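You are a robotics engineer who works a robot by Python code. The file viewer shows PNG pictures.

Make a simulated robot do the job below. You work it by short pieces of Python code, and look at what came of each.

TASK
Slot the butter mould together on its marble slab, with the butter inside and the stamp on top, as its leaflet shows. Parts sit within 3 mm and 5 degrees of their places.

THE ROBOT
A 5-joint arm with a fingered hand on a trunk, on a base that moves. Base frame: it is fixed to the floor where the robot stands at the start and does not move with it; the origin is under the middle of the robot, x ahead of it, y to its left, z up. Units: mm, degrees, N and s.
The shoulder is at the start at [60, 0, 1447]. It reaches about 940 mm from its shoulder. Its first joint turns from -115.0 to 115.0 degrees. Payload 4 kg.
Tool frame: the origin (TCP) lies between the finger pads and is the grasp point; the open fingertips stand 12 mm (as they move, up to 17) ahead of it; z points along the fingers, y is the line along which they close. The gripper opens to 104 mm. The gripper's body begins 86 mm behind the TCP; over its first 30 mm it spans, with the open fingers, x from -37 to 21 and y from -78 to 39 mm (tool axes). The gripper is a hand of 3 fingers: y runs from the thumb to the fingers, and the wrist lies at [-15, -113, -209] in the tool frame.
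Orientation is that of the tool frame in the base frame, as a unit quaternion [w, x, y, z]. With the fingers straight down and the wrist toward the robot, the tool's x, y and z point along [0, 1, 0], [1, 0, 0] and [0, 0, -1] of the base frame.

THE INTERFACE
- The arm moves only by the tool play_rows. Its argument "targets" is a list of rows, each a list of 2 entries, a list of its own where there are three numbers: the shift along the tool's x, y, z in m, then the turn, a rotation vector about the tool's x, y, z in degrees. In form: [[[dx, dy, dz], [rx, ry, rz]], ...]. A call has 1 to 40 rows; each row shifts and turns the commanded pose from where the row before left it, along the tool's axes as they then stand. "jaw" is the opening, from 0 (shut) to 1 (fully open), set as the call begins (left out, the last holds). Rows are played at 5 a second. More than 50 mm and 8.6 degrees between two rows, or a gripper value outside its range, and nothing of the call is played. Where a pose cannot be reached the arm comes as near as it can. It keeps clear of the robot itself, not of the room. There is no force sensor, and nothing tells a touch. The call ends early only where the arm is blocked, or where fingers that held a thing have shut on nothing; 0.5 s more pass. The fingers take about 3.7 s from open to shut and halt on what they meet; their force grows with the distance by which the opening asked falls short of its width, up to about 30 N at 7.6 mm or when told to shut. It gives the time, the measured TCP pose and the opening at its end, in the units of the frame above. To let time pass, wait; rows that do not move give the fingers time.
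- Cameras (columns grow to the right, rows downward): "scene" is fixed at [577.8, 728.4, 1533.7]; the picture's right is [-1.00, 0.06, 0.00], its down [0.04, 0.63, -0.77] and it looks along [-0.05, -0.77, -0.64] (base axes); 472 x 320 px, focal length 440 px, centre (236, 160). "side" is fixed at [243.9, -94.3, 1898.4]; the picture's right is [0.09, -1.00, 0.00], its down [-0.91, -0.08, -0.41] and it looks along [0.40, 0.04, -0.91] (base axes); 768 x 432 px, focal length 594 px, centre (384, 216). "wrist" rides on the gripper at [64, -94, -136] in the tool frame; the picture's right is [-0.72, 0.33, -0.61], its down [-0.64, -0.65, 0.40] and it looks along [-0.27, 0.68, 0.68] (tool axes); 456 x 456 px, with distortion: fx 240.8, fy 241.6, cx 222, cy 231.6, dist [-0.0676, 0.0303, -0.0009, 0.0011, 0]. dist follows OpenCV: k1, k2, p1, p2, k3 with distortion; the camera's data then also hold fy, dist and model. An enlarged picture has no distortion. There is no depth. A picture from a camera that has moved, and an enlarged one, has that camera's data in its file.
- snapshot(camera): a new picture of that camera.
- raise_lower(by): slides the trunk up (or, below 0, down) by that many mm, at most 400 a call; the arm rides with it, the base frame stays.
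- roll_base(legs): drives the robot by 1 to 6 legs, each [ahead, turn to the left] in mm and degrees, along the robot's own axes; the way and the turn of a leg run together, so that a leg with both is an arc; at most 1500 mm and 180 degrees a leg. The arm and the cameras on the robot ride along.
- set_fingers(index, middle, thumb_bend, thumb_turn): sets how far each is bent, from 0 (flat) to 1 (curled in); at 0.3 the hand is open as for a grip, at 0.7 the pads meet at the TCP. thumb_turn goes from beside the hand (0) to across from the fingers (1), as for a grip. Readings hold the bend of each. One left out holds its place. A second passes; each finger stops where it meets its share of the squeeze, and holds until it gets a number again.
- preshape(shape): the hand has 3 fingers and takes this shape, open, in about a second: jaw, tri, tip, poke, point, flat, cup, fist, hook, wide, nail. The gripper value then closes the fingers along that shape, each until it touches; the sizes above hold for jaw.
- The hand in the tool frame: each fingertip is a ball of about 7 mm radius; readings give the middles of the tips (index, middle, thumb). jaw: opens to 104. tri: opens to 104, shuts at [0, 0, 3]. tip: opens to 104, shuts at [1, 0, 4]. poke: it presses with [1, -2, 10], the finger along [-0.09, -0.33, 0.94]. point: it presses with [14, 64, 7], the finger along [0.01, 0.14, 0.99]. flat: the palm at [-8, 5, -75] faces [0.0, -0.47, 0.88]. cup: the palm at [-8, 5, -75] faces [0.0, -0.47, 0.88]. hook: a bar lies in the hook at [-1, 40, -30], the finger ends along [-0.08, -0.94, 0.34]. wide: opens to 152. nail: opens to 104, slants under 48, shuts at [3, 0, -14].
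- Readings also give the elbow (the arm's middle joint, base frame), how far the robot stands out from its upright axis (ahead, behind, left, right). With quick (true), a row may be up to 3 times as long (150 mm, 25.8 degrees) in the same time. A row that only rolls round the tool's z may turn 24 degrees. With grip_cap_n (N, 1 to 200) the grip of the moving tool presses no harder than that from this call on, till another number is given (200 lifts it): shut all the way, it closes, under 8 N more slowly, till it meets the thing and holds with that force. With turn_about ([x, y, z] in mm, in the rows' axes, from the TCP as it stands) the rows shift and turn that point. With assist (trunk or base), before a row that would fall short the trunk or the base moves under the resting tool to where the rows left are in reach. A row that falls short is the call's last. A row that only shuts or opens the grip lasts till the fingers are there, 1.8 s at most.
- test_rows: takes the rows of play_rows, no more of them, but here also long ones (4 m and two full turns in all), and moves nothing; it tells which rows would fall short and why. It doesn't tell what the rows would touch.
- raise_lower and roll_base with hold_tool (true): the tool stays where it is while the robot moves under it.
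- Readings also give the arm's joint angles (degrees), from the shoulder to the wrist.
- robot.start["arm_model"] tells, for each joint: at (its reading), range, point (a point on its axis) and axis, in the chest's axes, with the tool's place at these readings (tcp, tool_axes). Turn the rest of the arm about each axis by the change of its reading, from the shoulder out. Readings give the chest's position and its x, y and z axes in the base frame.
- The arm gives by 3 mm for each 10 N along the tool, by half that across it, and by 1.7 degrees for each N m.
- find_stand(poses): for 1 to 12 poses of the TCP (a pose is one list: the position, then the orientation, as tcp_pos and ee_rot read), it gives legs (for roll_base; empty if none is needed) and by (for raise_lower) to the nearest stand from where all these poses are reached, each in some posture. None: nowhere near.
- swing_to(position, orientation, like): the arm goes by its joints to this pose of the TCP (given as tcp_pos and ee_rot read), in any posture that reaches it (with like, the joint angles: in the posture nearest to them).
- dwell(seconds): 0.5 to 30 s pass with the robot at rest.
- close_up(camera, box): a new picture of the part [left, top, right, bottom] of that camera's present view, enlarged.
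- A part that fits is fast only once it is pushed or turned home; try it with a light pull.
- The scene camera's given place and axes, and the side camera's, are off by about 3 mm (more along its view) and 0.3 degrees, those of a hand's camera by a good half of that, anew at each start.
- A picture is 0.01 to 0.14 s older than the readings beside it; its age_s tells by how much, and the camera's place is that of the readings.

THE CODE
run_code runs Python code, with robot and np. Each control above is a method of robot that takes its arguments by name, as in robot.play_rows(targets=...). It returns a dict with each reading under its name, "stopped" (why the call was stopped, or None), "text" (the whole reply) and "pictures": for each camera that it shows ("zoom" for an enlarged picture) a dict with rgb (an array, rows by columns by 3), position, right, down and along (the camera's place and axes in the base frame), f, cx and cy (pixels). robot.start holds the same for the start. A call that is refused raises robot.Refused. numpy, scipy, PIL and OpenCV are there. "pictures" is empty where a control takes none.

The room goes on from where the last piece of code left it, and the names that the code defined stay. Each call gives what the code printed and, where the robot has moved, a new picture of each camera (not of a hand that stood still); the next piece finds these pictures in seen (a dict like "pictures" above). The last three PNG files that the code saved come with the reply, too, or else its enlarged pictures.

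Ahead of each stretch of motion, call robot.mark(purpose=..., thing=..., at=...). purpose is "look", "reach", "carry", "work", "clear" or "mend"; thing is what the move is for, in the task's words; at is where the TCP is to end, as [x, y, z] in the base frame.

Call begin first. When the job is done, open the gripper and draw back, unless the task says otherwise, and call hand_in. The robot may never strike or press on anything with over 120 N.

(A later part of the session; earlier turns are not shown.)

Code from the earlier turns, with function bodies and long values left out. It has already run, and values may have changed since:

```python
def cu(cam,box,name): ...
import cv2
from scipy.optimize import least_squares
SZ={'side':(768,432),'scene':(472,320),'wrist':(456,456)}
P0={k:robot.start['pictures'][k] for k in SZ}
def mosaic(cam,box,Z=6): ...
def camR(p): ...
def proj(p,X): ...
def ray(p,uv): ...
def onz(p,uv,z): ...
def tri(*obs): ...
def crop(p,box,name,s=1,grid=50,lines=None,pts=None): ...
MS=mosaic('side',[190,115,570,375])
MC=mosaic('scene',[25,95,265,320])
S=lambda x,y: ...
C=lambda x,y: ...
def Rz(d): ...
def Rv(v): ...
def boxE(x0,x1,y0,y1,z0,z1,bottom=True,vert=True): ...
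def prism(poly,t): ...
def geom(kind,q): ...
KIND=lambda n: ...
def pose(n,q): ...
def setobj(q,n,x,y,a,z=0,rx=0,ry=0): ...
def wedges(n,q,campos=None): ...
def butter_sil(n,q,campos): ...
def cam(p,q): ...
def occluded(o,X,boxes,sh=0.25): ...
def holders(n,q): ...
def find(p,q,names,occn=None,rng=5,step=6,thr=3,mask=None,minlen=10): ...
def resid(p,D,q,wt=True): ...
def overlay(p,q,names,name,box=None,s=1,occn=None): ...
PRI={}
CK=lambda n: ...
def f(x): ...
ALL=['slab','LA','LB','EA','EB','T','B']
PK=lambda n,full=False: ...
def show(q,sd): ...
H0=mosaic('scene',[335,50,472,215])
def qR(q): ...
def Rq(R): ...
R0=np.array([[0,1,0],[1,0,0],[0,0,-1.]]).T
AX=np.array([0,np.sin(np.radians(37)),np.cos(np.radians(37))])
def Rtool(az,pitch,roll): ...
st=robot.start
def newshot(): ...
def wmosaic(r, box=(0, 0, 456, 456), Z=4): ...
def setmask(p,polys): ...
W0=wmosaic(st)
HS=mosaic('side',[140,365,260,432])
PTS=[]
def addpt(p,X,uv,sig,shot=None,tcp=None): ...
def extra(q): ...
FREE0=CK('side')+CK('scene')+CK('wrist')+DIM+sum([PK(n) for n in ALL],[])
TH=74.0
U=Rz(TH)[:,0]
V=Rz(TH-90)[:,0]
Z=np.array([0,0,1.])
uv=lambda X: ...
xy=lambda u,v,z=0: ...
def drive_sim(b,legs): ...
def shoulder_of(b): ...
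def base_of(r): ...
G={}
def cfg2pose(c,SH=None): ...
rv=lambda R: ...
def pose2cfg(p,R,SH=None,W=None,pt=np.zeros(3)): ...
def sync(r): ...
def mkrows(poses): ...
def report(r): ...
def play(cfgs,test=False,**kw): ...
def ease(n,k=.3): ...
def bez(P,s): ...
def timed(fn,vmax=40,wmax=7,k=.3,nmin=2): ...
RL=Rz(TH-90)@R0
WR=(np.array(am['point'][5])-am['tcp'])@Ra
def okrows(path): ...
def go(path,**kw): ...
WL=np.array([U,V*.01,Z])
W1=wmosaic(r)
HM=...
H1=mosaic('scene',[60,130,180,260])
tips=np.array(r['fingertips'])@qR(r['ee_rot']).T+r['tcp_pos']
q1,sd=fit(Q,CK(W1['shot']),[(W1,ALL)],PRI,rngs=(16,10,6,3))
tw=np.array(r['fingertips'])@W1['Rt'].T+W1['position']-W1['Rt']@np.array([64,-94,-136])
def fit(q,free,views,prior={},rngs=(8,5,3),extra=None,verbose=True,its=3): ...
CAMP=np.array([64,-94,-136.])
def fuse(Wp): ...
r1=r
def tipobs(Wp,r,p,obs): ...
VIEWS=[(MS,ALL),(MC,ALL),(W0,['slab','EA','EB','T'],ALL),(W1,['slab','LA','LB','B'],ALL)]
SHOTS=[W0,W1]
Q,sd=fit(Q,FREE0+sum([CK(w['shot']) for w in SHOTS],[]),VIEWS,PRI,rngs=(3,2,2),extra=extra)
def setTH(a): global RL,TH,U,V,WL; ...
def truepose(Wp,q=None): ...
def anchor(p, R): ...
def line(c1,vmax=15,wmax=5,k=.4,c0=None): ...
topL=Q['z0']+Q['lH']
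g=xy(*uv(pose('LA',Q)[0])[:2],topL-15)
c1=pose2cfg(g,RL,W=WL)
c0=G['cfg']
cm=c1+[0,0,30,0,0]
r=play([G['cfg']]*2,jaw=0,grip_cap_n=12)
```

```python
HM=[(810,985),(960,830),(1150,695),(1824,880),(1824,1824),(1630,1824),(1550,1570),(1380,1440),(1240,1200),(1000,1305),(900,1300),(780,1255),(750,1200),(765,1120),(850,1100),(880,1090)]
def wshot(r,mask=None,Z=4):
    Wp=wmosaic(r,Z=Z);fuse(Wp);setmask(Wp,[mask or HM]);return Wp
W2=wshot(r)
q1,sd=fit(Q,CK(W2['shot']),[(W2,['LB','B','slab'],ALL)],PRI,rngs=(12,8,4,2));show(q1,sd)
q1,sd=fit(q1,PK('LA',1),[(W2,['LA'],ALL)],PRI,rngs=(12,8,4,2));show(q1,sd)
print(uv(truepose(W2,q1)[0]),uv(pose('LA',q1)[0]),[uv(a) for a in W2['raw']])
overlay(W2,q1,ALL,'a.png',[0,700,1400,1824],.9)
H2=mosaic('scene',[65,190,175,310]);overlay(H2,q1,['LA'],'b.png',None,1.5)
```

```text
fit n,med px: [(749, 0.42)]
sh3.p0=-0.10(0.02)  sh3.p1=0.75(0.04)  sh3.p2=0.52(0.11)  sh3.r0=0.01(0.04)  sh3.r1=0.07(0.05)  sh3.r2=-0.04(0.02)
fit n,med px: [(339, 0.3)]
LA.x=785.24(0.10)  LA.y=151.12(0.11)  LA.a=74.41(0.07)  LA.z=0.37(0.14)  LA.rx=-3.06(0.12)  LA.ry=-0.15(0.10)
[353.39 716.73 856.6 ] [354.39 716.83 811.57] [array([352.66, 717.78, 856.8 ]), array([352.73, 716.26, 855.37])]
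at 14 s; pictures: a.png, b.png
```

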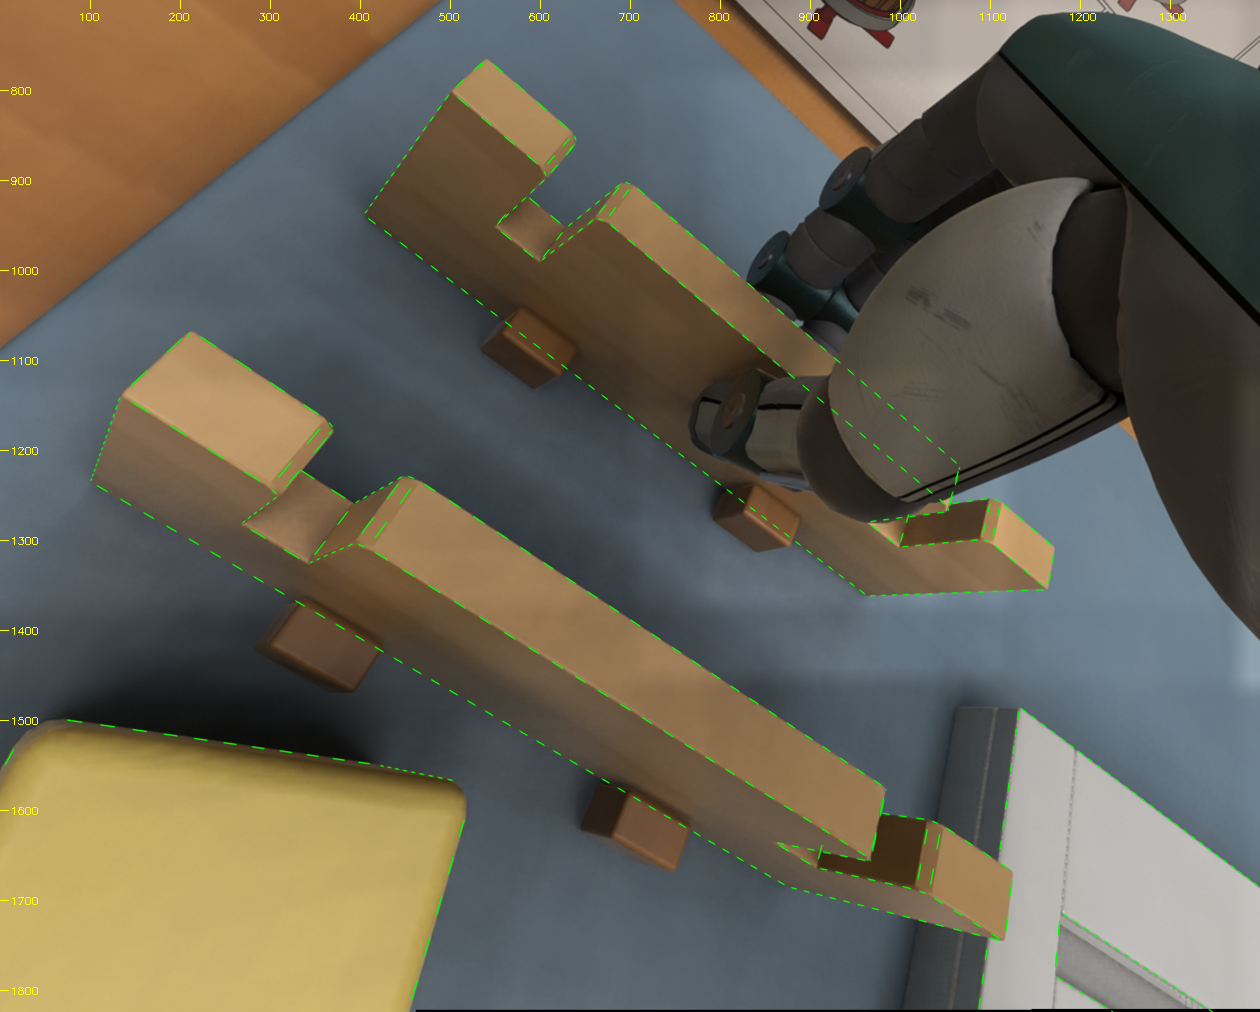

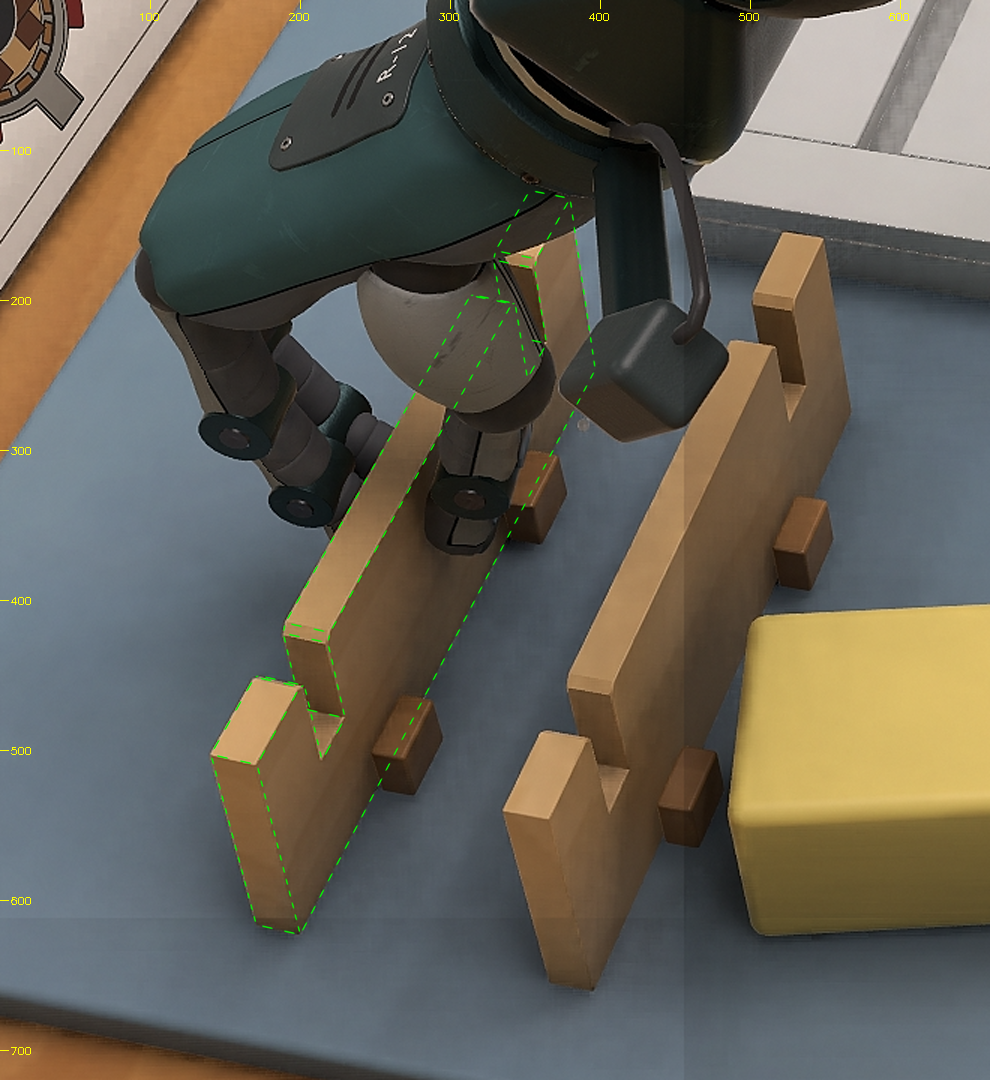

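```python
sp=uv(pose('slab',Q)[0]);zs=Q['z0']+Q['sH'];print(sp,zs)
robot.mark(purpose='carry',thing='first long side board',at=xy(sp[0],sp[1]+Q['gS']/2,zs-8+45).tolist())
def rel(n,q,Wp):
    p,R=truepose(Wp,q);po,Ro=pose(n,q);return R.T@(po-p),R.T@Ro
def putobj(q,n,po,Ro):
    a=np.degrees(np.arctan2(Ro[1,0],Ro[0,0]))
    for i in range(3):v=rv(Rz(-a)@Ro);a+=v[2]
    setobj(q,n,po[0],po[1],a,po[2]-q['z0'],v[0],v[1])
def held(n,r,static,rngs=(14,8,4,2),mask=None,box=[0,600,1500,1824]):
    global Q
    Wp=wshot(r,mask)
    if static:Q,sd=fit(Q,CK(Wp['shot']),[(Wp,static,ALL)],PRI,rngs=(10,6,3,2));show(Q,sd)
    p,R=truepose(Wp);putobj(Q,n,p+R@G['rel'][0],R@G['rel'][1])
    Q,sd=fit(Q,PK(n,1),[(Wp,[n],ALL)],PRI,rngs=rngs);show(Q,sd)
    old=G['rel'];G['rel']=rel(n,Q,Wp)
    print('tcp',uv(p),'obj',uv(pose(n,Q)[0]),'in hand',G['rel'][0],'changed',G['rel'][0]-old[0],rv(G['rel'][1]@old[1].T))
    overlay(Wp,Q,ALL,'a.png',box,.7)
    return Wp
Q=q1;G['rel']=rel('LA',Q,W2)
r=go(line(G['cfg']+[0,-1,42,0,0],12))
W3=held('LA',r,['LB','B','slab'])
```

```text
[129.61 626.91 811.19] 832.3561630716582
t 15.2 stopped None | tcp uvz [352.95 714.7  899.3 ] err [-1.51 -1.06  1.71] rot err [-0.31 -0.22 -0.11] | grip 3.5 [[6.6, 7.6, 3.3], [-9.8, 6.8, 4.2], [0.8, -13.2, 2.3]] | j [90.6, 84.5, 0.0, 81.1, 0.0, -22.9, -1.8] zs 1447.2
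fit n,med px: [(703, 0.3)]
sh4.p0=0.29(0.06)  sh4.p1=0.02(0.04)  sh4.p2=0.17(0.14)  sh4.r0=-0.01(0.04)  sh4.r1=0.05(0.06)  sh4.r2=-0.02(0.02)
fit n,med px: [(350, 0.3)]
LA.x=782.31(0.10)  LA.y=153.16(0.11)  LA.a=71.98(0.07)  LA.z=42.49(0.14)  LA.rx=-1.66(0.12)  LA.ry=-1.27(0.09)
tcp [353.68 714.46 898.91] obj [355.58 713.47 853.69] in hand [ 2.79 -1.21 45.17] changed [ 0.92 -1.11  0.16] [1.44 1.15 2.4 ]
at 15 s; pictures: scene, wrist, side, a.png
```

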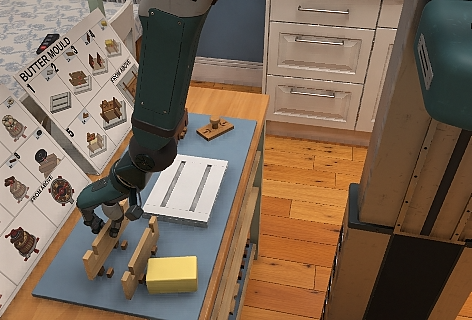

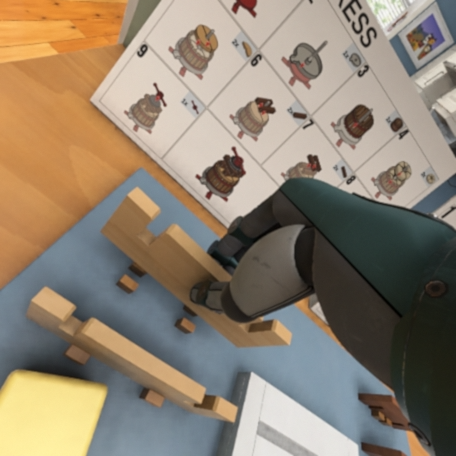

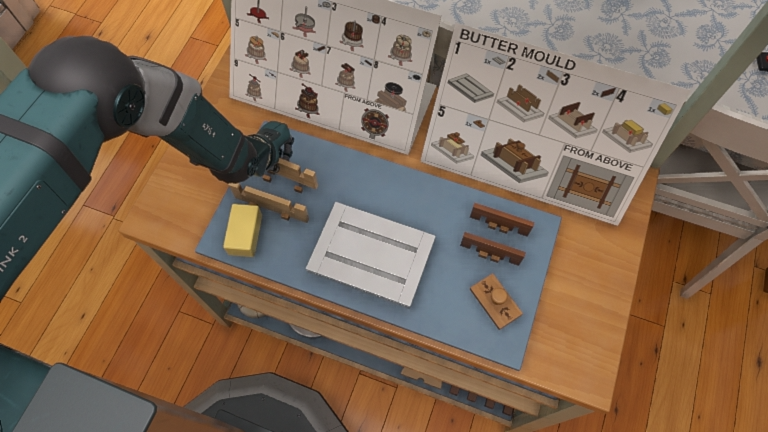

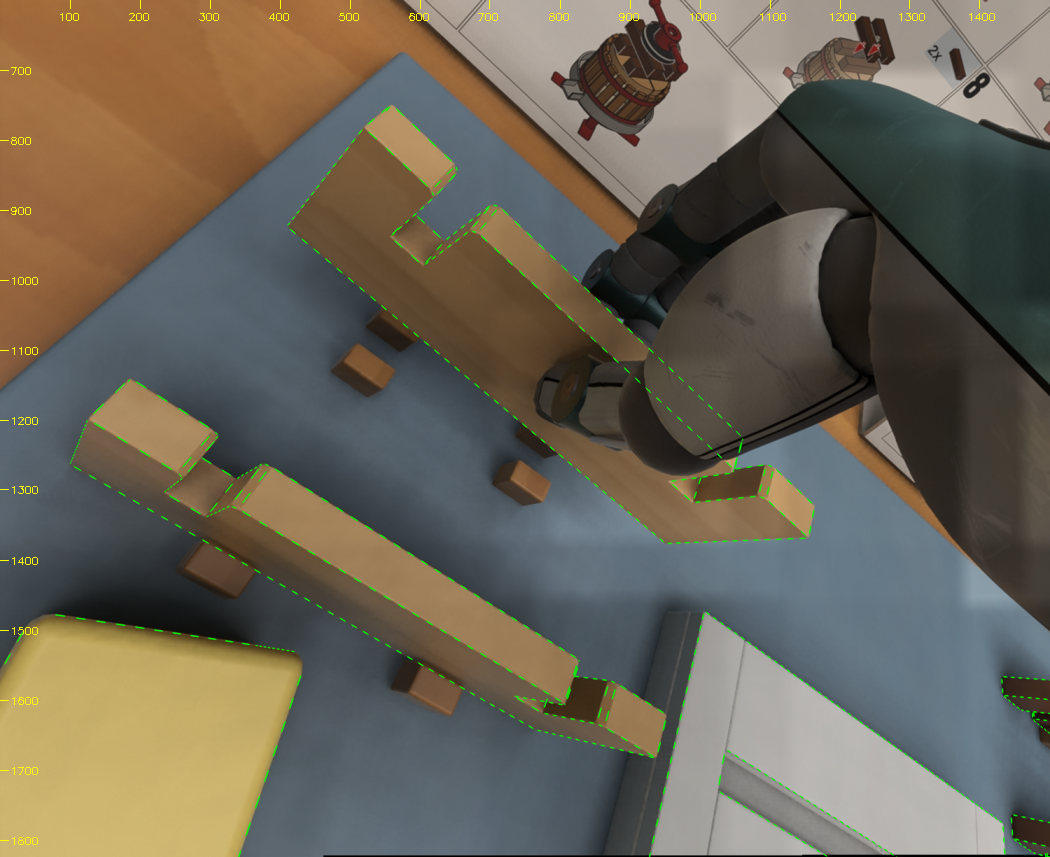

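```python
def toolfor(po,Ro):
    R=Ro@G['rel'][1].T;return po-R@G['rel'][0],R
def lateral(p,R,SH):
    w=p+R@WR;a=(R@AX)[:2];a/=np.linalg.norm(a);return (w[:2]-SH)@np.array([-a[1],a[0]]),(w[:2]-SH)@a,np.degrees(np.arctan2(a[1],a[0]))
def jsh(r):
    # shoulder from the measured tool and the first joint
    w=np.array(r['tcp_pos'])+qR(r['ee_rot'])@WR;b=base_of(r);az=np.radians(b[2]-r['joint angles'][0]);s=shoulder_of(b);n=np.array([-np.sin(az),np.cos(az)])
    return (w[:2]-s)@n
b=base_of(r);print('offsets',lateral(*truepose(W3),shoulder_of(b)),lateral(*truepose(W2),shoulder_of(b)),jsh(r))
tgt=xy(sp[0],sp[1]+Q['gS']/2,zs-8);pt,Rt_=toolfor(tgt,Rz(TH))
off=lateral(*truepose(W3),shoulder_of(b))[0]*.5
s=least_squares(lambda x:lateral(pt,Rt_,shoulder_of(drive_sim(b,[[x[0],0]])))[0]-off,[-200.]);print(s.x,uv(drive_sim(b,[[s.x[0],0]])))
r=robot.roll_base(legs=[[float(s.x[0]),0]]);print(r['text']);sync(r)
W4=held('LA',r,['slab'])
print(lateral(*truepose(W4),G['SH']),jsh(r),lateral(*toolfor(tgt,Rz(TH)),G['SH']))
```

```text
offsets (np.float64(1.3384327252940764), np.float64(465.79095473227255), np.float64(-17.023171506788263)) (np.float64(1.1522243384498903), np.float64(468.1276182002114), np.float64(-17.027815160008558)) 0.5362443586817813
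[-232.59] [ 62.13 129.21  73.57]
clock: 17.5
tcp_pos: [717.3, -72.8, 899.7]
ee_rot: [0.008, 0.797, 0.604, -0.006]
grip_width: 3.5
shape: jaw
bend: [0.7, 0.7, 0.66, 1.0]
fingertips: [[6.6, 7.6, 3.3], [-10.5, 8.0, 4.1], [0.8, -13.2, 2.3]]
joint angles: [90.5, 84.5, 0.0, 81.1, 0.0, -22.9, -1.8]
elbow: [484.3, -17.1, 1444.0]
trunk travel left (down, up): [-960.0, 30.0]
robot x, y, heading: [136.6, 25.1, 73.3]
stands out: [286.0, 286.0, 326.0, 628.0]
chest position: [141.1, 27.5, 1446.7]
chest axes: [[0.2858, 0.9583, -0.0004], [-0.9583, 0.2858, 0.0002], [0.0003, 0.0004, 1.0]]
fit n,med px: [(284, 0.38)]
sh5.p0=-0.50(0.17)  sh5.p1=0.10(0.18)  sh5.p2=-0.03(0.17)  sh5.r0=-0.02(0.10)  sh5.r1=-0.01(0.13)  sh5.r2=-0.03(0.06)
fit n,med px: [(356, 0.31)]
LA.x=716.18(0.10)  LA.y=-70.89(0.10)  LA.a=71.03(0.07)  LA.z=42.49(0.13)  LA.rx=-1.77(0.12)  LA.ry=-0.73(0.09)
tcp [120.61 710.09 898.91] obj [122.01 709.26 853.68] in hand [ 2.28 -1.1  45.19] changed [-0.51  0.11  0.02] [ 0.   -0.56  0.78]
(np.float64(2.37867861654581), np.float64(467.42144980718683), np.float64(-17.18402901145194)) 1.5165487755789933 (np.float64(-14.593887519956992), np.float64(427.0717727016452), np.float64(-14.56179239410254))
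at 18 s; pictures: scene, wrist, side, a.png
```

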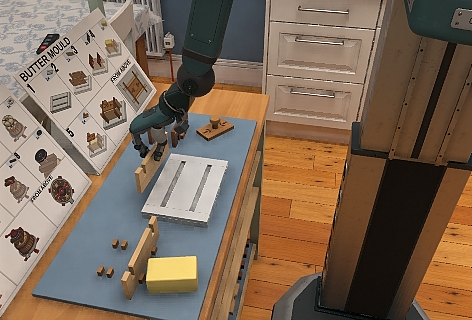

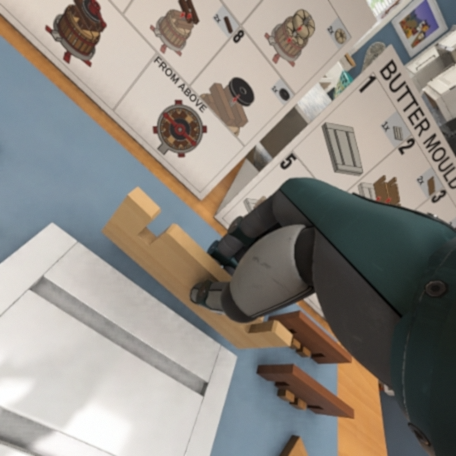

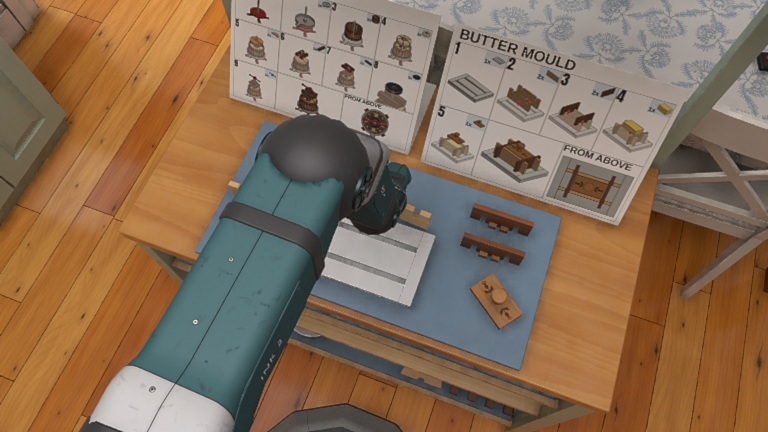

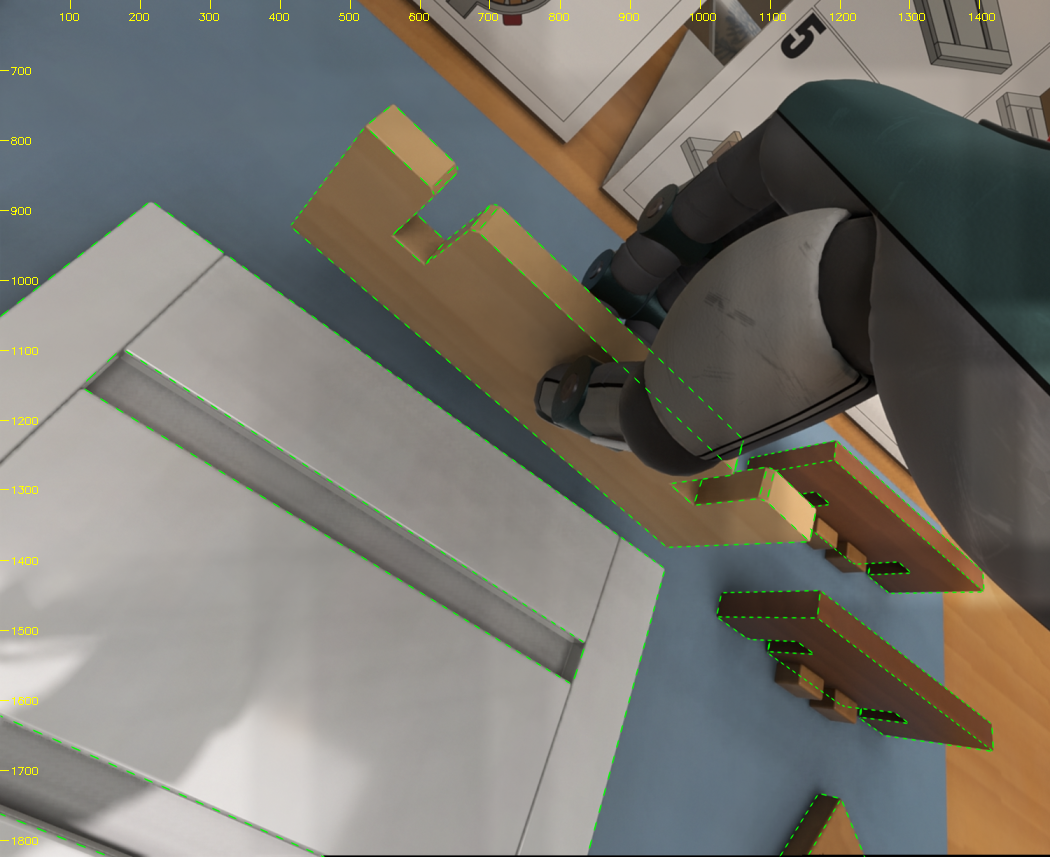

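```python
def cfgfor(po,Ro,W=None):
    p,R=toolfor(po,Ro);c=pose2cfg(p,R,W=W,pt=G['rel'][0]);print('cfg',c,'residual turn uvz',uv(rv(cfg2pose(c)[1]@R.T)));return c
anchor(*truepose(W4))
c0=G['cfg'];c1=cfgfor(tgt+Z*(8+6),Rz(TH),WL)
r=go(timed(lambda s:bez([c0,c1+[0,0,14,0,0],c1],s),16,4,.4))
W5=held('LA',r,['slab']);print(uv(tgt))
H5=mosaic('scene',[120,125,240,230]);overlay(H5,Q,['LA','slab'],'b.png',None,1.5)
```

```text
anchor [120.61 710.09 898.91] shoulder shift 2.4
cfg [ -16.15  427.2  1096.23  144.44   -4.96] residual turn uvz [ 0.   -1.14 -0.  ]
t 18.8 stopped None | tcp uvz [128.54 662.25 883.5 ] err [-1.19 -0.45 -0.05] rot err [0.13 0.09 0.05] | grip 3.5 [[6.6, 7.6, 3.3], [-10.5, 8.0, 4.1], [0.8, -13.2, 2.3]] | j [89.6, 84.3, 0.0, 88.2, 0.0, -27.9, -5.0] zs 1446.6
fit n,med px: [(345, 0.61)]
sh6.p0=-0.63(0.11)  sh6.p1=0.34(0.13)  sh6.p2=0.03(0.14)  sh6.r0=-0.01(0.10)  sh6.r1=-0.03(0.11)  sh6.r2=-0.04(0.05)
fit n,med px: [(358, 0.31)]
LA.x=669.60(0.10)  LA.y=-51.11(0.10)  LA.a=74.45(0.07)  LA.z=27.37(0.13)  LA.rx=-0.04(0.12)  LA.ry=1.15(0.10)
tcp [129.26 661.18 883.33] obj [128.7  659.1  838.56] in hand [ 1.74 -0.83 44.78] changed [-0.54  0.26 -0.41] [-0.12 -0.11  0.15]
[129.61 660.39 824.36]
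at 19 s; pictures: scene, wrist, side, a.png, b.png
```

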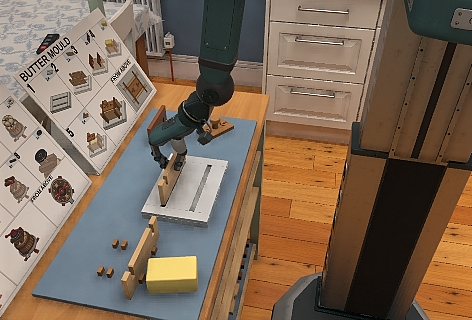

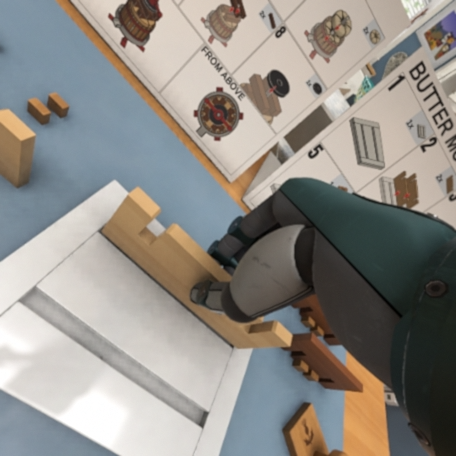

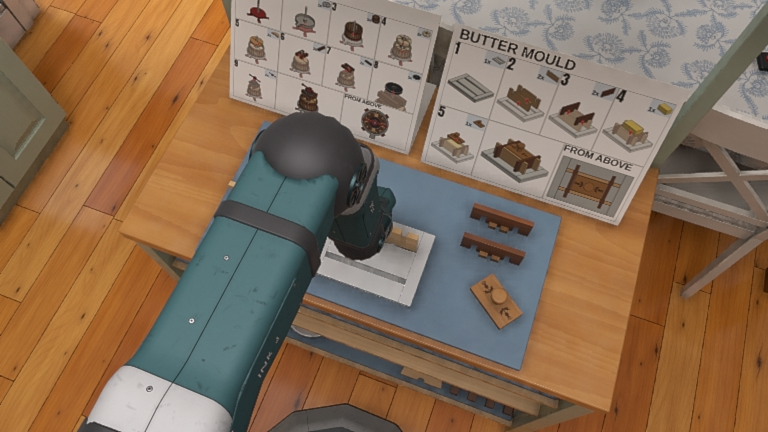

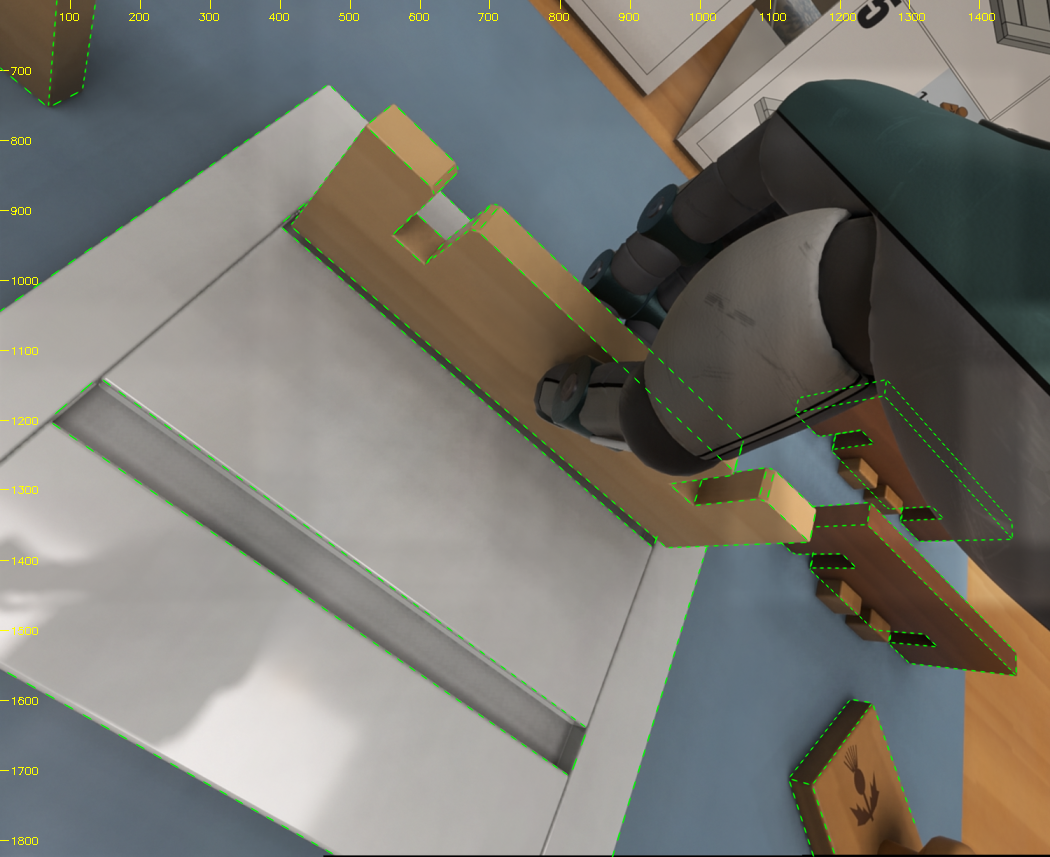

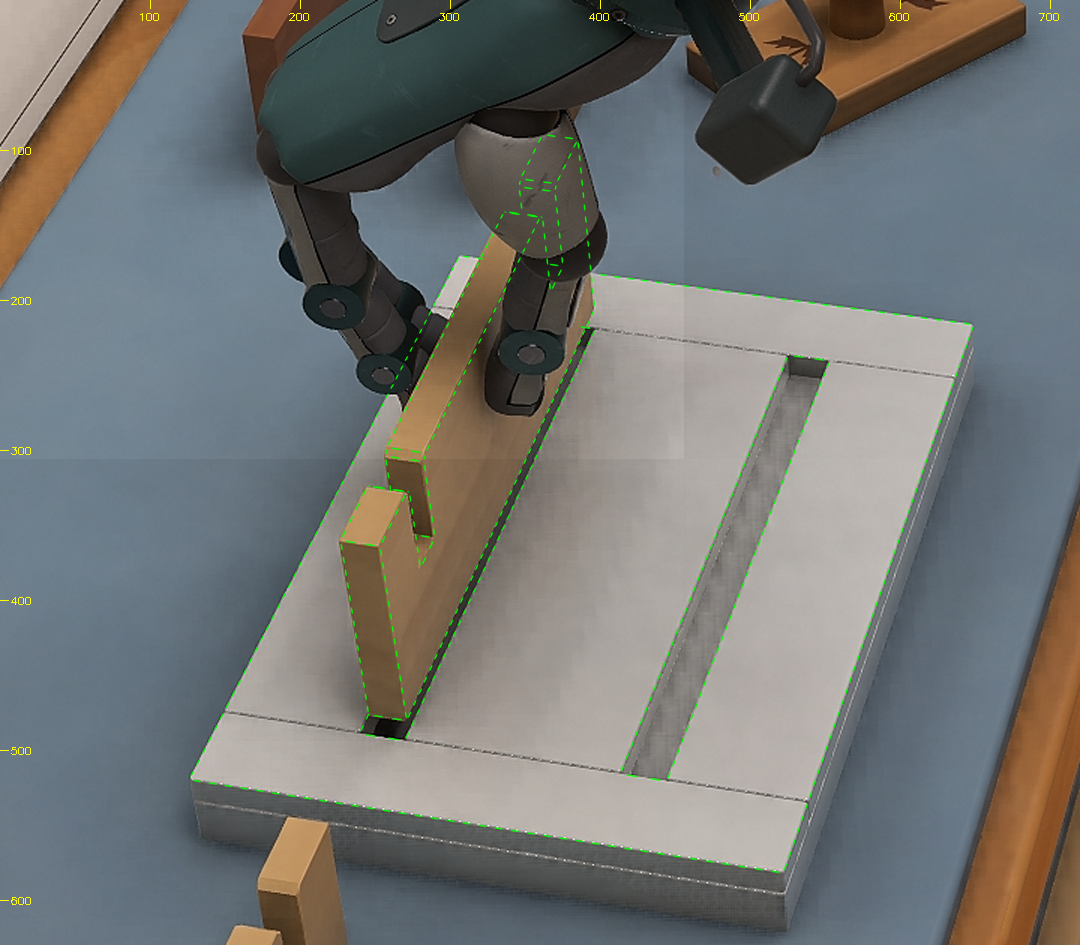

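```python
def caps(p,R,r=None):
    ft=np.array((r or G['r'])['fingertips']);T=lambda x:p+R@np.array(x,float);C=[]
    for t,kx in((ft[0],8),(ft[1],-17)):
        k=np.array([kx,28,-72.]);m=np.array([(kx+t[0])/2,t[1]*.55+26,-33.]);C+=[(T(t),T(m),12),(T(m),T(k),15)]
    m=np.array([2,ft[2][1]*.6-20,-45.]);C+=[(T(ft[2]),T(m),13),(T(m),T([0,-25,-85]),23),(T([-6,20,-84]),T([-10,-40,-130]),33),(T([-15,-65,-145]),T(WR),52),(T(CAMP),T([67,-105,-150]),23),(T([67,-105,-150]),T([20,-70,-150]),14)]
    if r is not None:
        el=np.array(r['elbow']);C+=[(T(WR),el,55),(el,np.r_[G['SH'],r['chest position'][2]],72)]
    return C
def armmask(pic,p,R,r):
    c=cam(pic,Q);m=np.zeros(pic['rgb'].shape[:2],np.uint8)
    for a,b,rad in caps(p,R,r):
        for s in np.linspace(0,1,25):
            X=a+(b-a)*s;d=(X-c['position'])@c['along']
            if d>80:u=proj(c,X)[0];cv2.circle(m,(int(u[0]),int(u[1])),int(rad*c['f']/d),1,-1)
    pic['mask']=m>0
def fixedviews(n,pose_,r,pad=12):
    out=[]
    for cn in('scene','side'):
        pp=dict(P0[cn]);pp['cam']=cn;u=proj(cam(pp,Q),np.vstack([wedges(k,Q).reshape(-1,3) for k in ([n] if isinstance(n,str) else n)]))
        lo=np.maximum(np.floor(u.min(0)-pad),0).astype(int);hi=np.minimum(np.ceil(u.max(0)+pad),SZ[cn]).astype(int)
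        pic=mosaic(cn,[int(lo[0]),int(lo[1]),int(hi[0]),int(hi[1])]);armmask(pic,*pose_,r);pic['sig']=.5;out.append(pic)
    return out
def objstr(n,q):return '%s uvz %s yaw %.2f rx %.2f ry %.2f'%(n,uv(pose(n,q)[0]),q[n+'.a'],q[n+'.rx'],q[n+'.ry'])
def joint(n,Wp,r,rngs=(4,2,2)):
    global Q
    F=fixedviews(n,truepose(Wp),r);print('wrist',objstr(n,Q))
    q,sd=fit(Q,PK(n,1),[(f,[n],ALL) for f in F],rngs=rngs);print('fixed',objstr(n,q),np.round(list(sd.values()),2))
    Q,sd=fit(q,PK(n,1)+CK(Wp['shot']),[(f,[n],ALL) for f in F]+[(Wp,[n]+G['static'],ALL)],PRI,rngs=(4,2));print('joint',objstr(n,Q))
    G['rel']=rel(n,Q,Wp)
    overlay(F[0],Q,[n]+G['static'],'b.png',None,1.6,ALL);overlay(F[1],Q,[n]+G['static'],'c.png',None,1.4,ALL);return F
G['static']=['slab']
F5=joint('LA',W5,r)
```

```text
wrist LA uvz [128.7  659.1  838.56] yaw 74.45 rx -0.04 ry 1.15
fit n,med px: [(111, 0.21), (88, 0.17)]
fixed LA uvz [128.51 659.11 838.52] yaw 74.27 rx 0.28 ry 1.41 [0.07 0.07 0.04 0.1  0.06 0.08]
fit n,med px: [(112, 0.22), (88, 0.19), (664, 0.4)]
joint LA uvz [128.6  659.17 838.36] yaw 74.32 rx 0.27 ry 1.30
at 19 s; pictures: b.png, c.png
```

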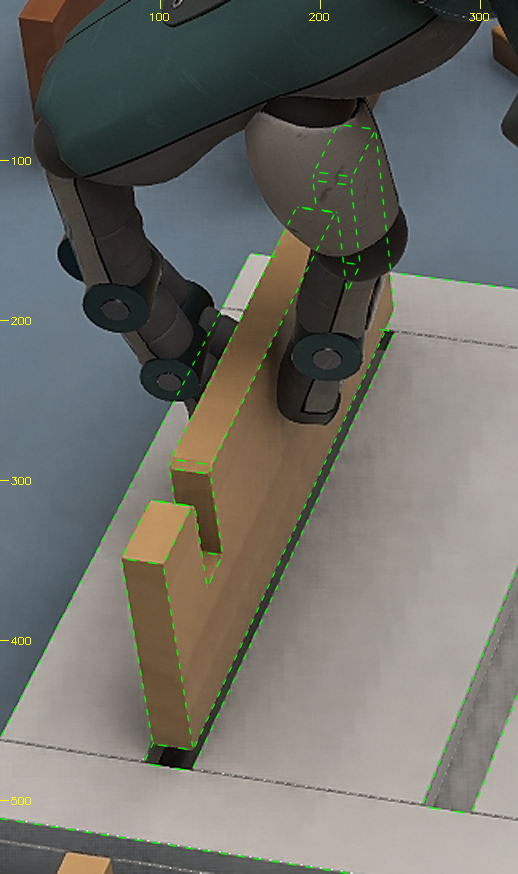

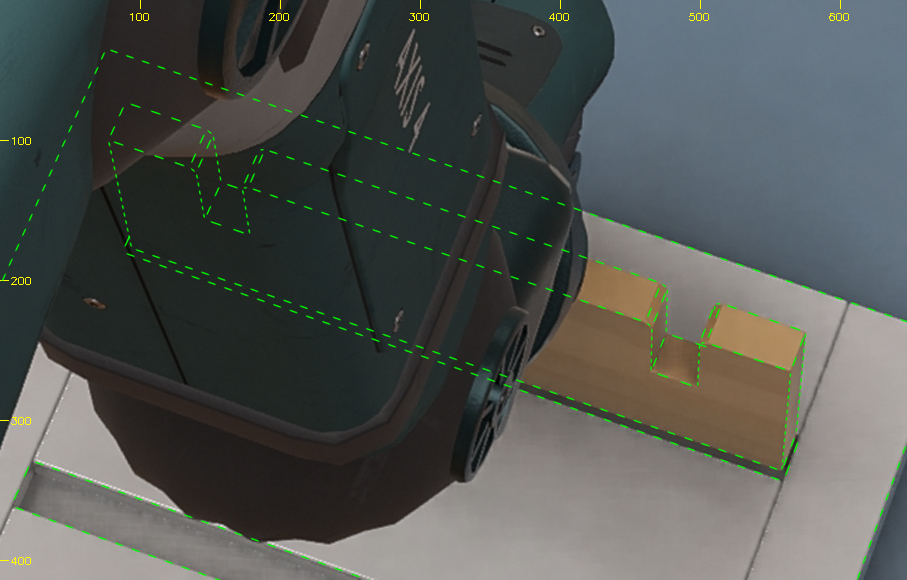

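```python
anchor(*truepose(W5))
c0=G['cfg'];c1=cfgfor(tgt-U*.3,Rz(TH),WL)
dz=lambda c,d:c+[0,0,d,0,0]
path=[c0*.4+dz(c1,13.3)*.6]+[dz(c1,d) for d in(12.6,11.6,10.2,8.4,6.2,4,2,.4,-.8,-1.4)]
r=go(path)
W6=held('LA',r,['slab']);F=joint('LA',W6,r)
```

```text
anchor [129.27 661.38 883.27] shoulder shift -1.5
cfg [ -15.95  427.   1082.    144.46   -5.01] residual turn uvz [ 0.   -1.42 -0.  ]
t 21.1 stopped None | tcp uvz [129.8  664.92 873.1 ] err [-0.28  2.54  5.22] rot err [-0.47  0.14 -0.26] | grip 4.7 [[5.1, 6.3, 2.9], [-12.4, 4.7, 2.1], [-0.9, -14.0, 2.7]] | j [89.4, 86.3, 0.0, 85.8, 0.0, -28.1, -4.8] zs 1447.2
fit n,med px: [(293, 0.33)]
sh7.p0=-0.15(0.09)  sh7.p1=0.36(0.11)  sh7.p2=-0.02(0.11)  sh7.r0=0.00(0.09)  sh7.r1=-0.03(0.10)  sh7.r2=-0.07(0.05)
fit n,med px: [(368, 0.3)]
LA.x=673.80(0.10)  LA.y=-50.28(0.10)  LA.a=74.40(0.07)  LA.z=21.63(0.12)  LA.rx=-3.59(0.11)  LA.ry=-0.06(0.09)
tcp [130.31 664.5  873.4 ] obj [130.62 662.93 832.82] in hand [ 2.38 -0.8  40.53] changed [ 0.74  0.01 -4.41] [-3.18  1.14 -0.05]
wrist LA uvz [130.62 662.93 832.82] yaw 74.40 rx -3.59 ry -0.06
fit n,med px: [(106, 0.22), (80, 0.15)]
fixed LA uvz [130.49 662.86 832.95] yaw 74.30 rx -3.47 ry 0.15 [0.07 0.07 0.04 0.11 0.06 0.08]
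fit n,med px: [(106, 0.23), (80, 0.16), (663, 0.31)]
joint LA uvz [130.58 662.94 832.77] yaw 74.35 rx -3.48 ry 0.03
at 21 s; pictures: scene, wrist, side, a.png, b.png, c.png
```

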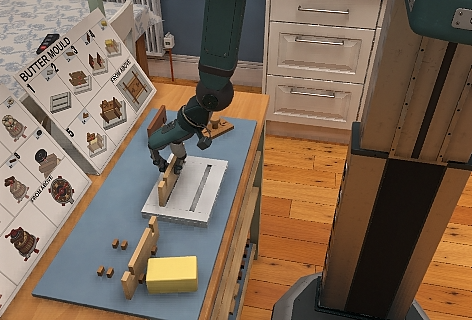

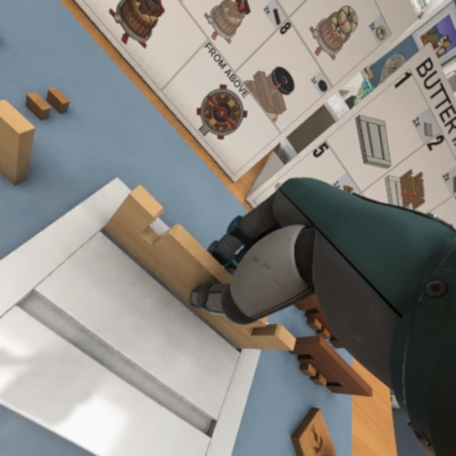

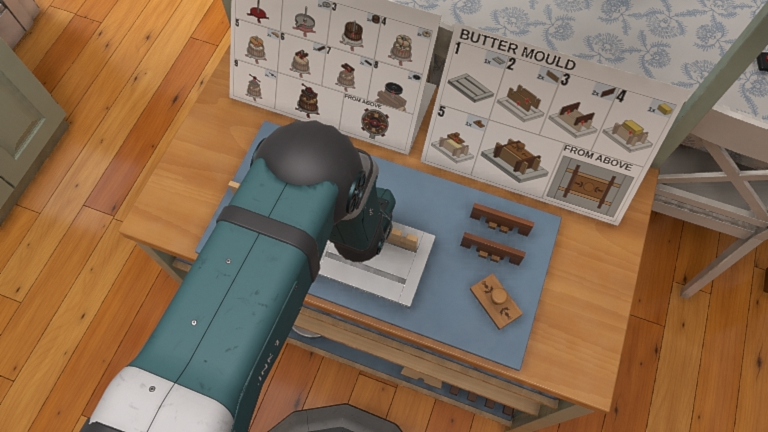

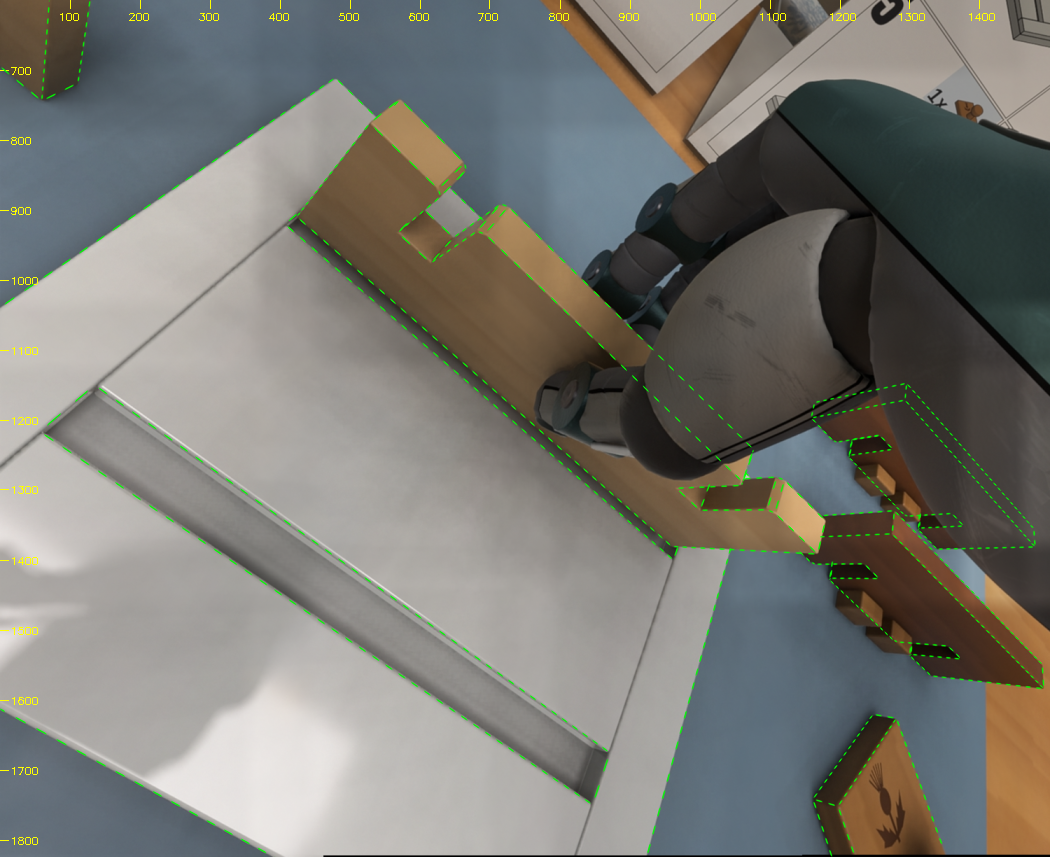

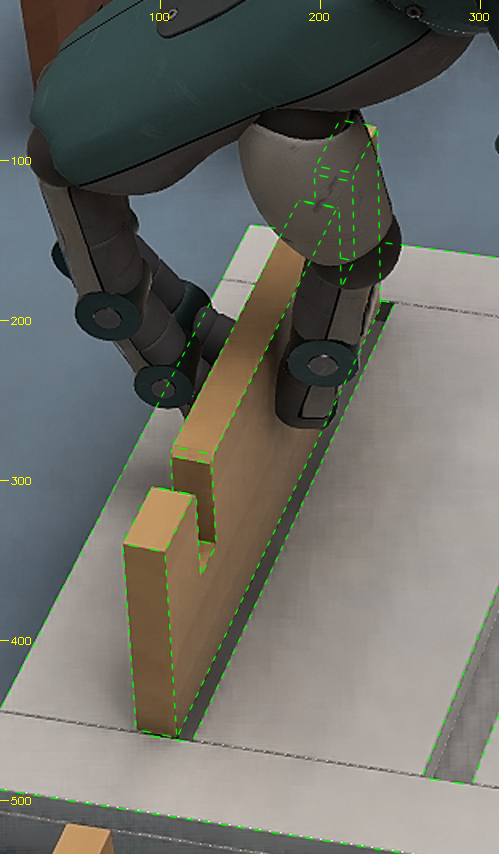

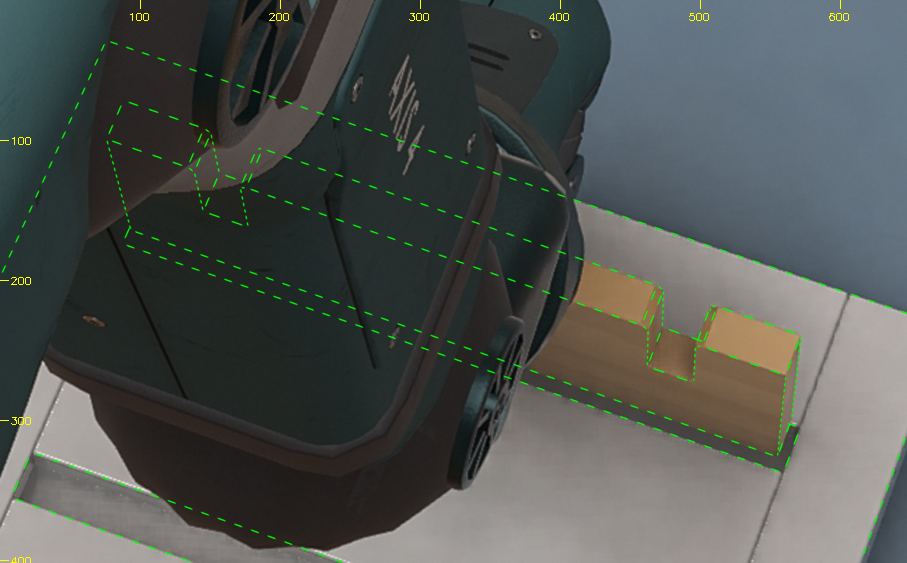

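```python
robot.mark(purpose='mend',thing='first long side board',at=xy(sp[0],sp[1]+Q['gS']/2,zs-8+41).tolist())
c0=G['cfg']
r=go([dz(c0,d) for d in(2,5,8,9)])
W7=held('LA',r,['slab']);F=joint('LA',W7,r)
def track(Wp):
    p,R=truepose(Wp);print('true-cmd',uv(p-G['p']),uv(rv(R@G['R'].T)))
track(W7)
q,sd=fit(Q,PK('slab'),[(f,['slab'],ALL) for f in fixedviews('slab',truepose(W7),r)],rngs=(4,2));print(objstr('slab',q),objstr('slab',Q))
```

```text
t 22.3 stopped None | tcp uvz [129.85 663.24 877.7 ] err [-0.23  0.86  0.82] rot err [-0.37  0.2  -0.26] | grip 4.3 [[5.9, 5.6, 3.8], [-10.7, 5.6, 2.9], [-0.9, -14.0, 2.7]] | j [89.4, 85.5, 0.0, 86.9, 0.0, -28.2, -4.8] zs 1447.2
fit n,med px: [(294, 0.36)]
sh8.p0=0.67(0.10)  sh8.p1=0.34(0.14)  sh8.p2=0.49(0.12)  sh8.r0=-0.17(0.10)  sh8.r1=0.01(0.10)  sh8.r2=-0.13(0.05)
fit n,med px: [(359, 0.37)]
LA.x=671.89(0.10)  LA.y=-48.23(0.10)  LA.a=74.70(0.07)  LA.z=24.48(0.13)  LA.rx=0.04(0.12)  LA.ry=-1.89(0.09)
tcp [130.37 664.05 877.44] obj [132.08 660.55 835.67] in hand [ 4.01 -2.57 41.68] changed [ 1.69 -1.77  1.08] [ 3.34  2.19 -0.68]
wrist LA uvz [132.08 660.55 835.67] yaw 74.70 rx 0.04 ry -1.89
fit n,med px: [(109, 0.2), (88, 0.18)]
fixed LA uvz [131.71 660.67 835.49] yaw 74.68 rx 0.06 ry -1.85 [0.07 0.06 0.04 0.11 0.06 0.08]
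fit n,med px: [(110, 0.2), (89, 0.19), (651, 0.38)]
joint LA uvz [131.76 660.68 835.44] yaw 74.69 rx 0.06 ry -1.90
true-cmd [-0.01  1.72  0.46] [-0.4   0.14 -0.34]
fit n,med px: [(332, 0.11), (188, 0.12)]
slab uvz [129.56 626.98 811.19] yaw 74.55 rx 0.00 ry 0.00 slab uvz [129.61 626.91 811.19] yaw 74.59 rx 0.00 ry 0.00
at 22 s; pictures: scene, wrist, side, a.png, b.png, c.png
```

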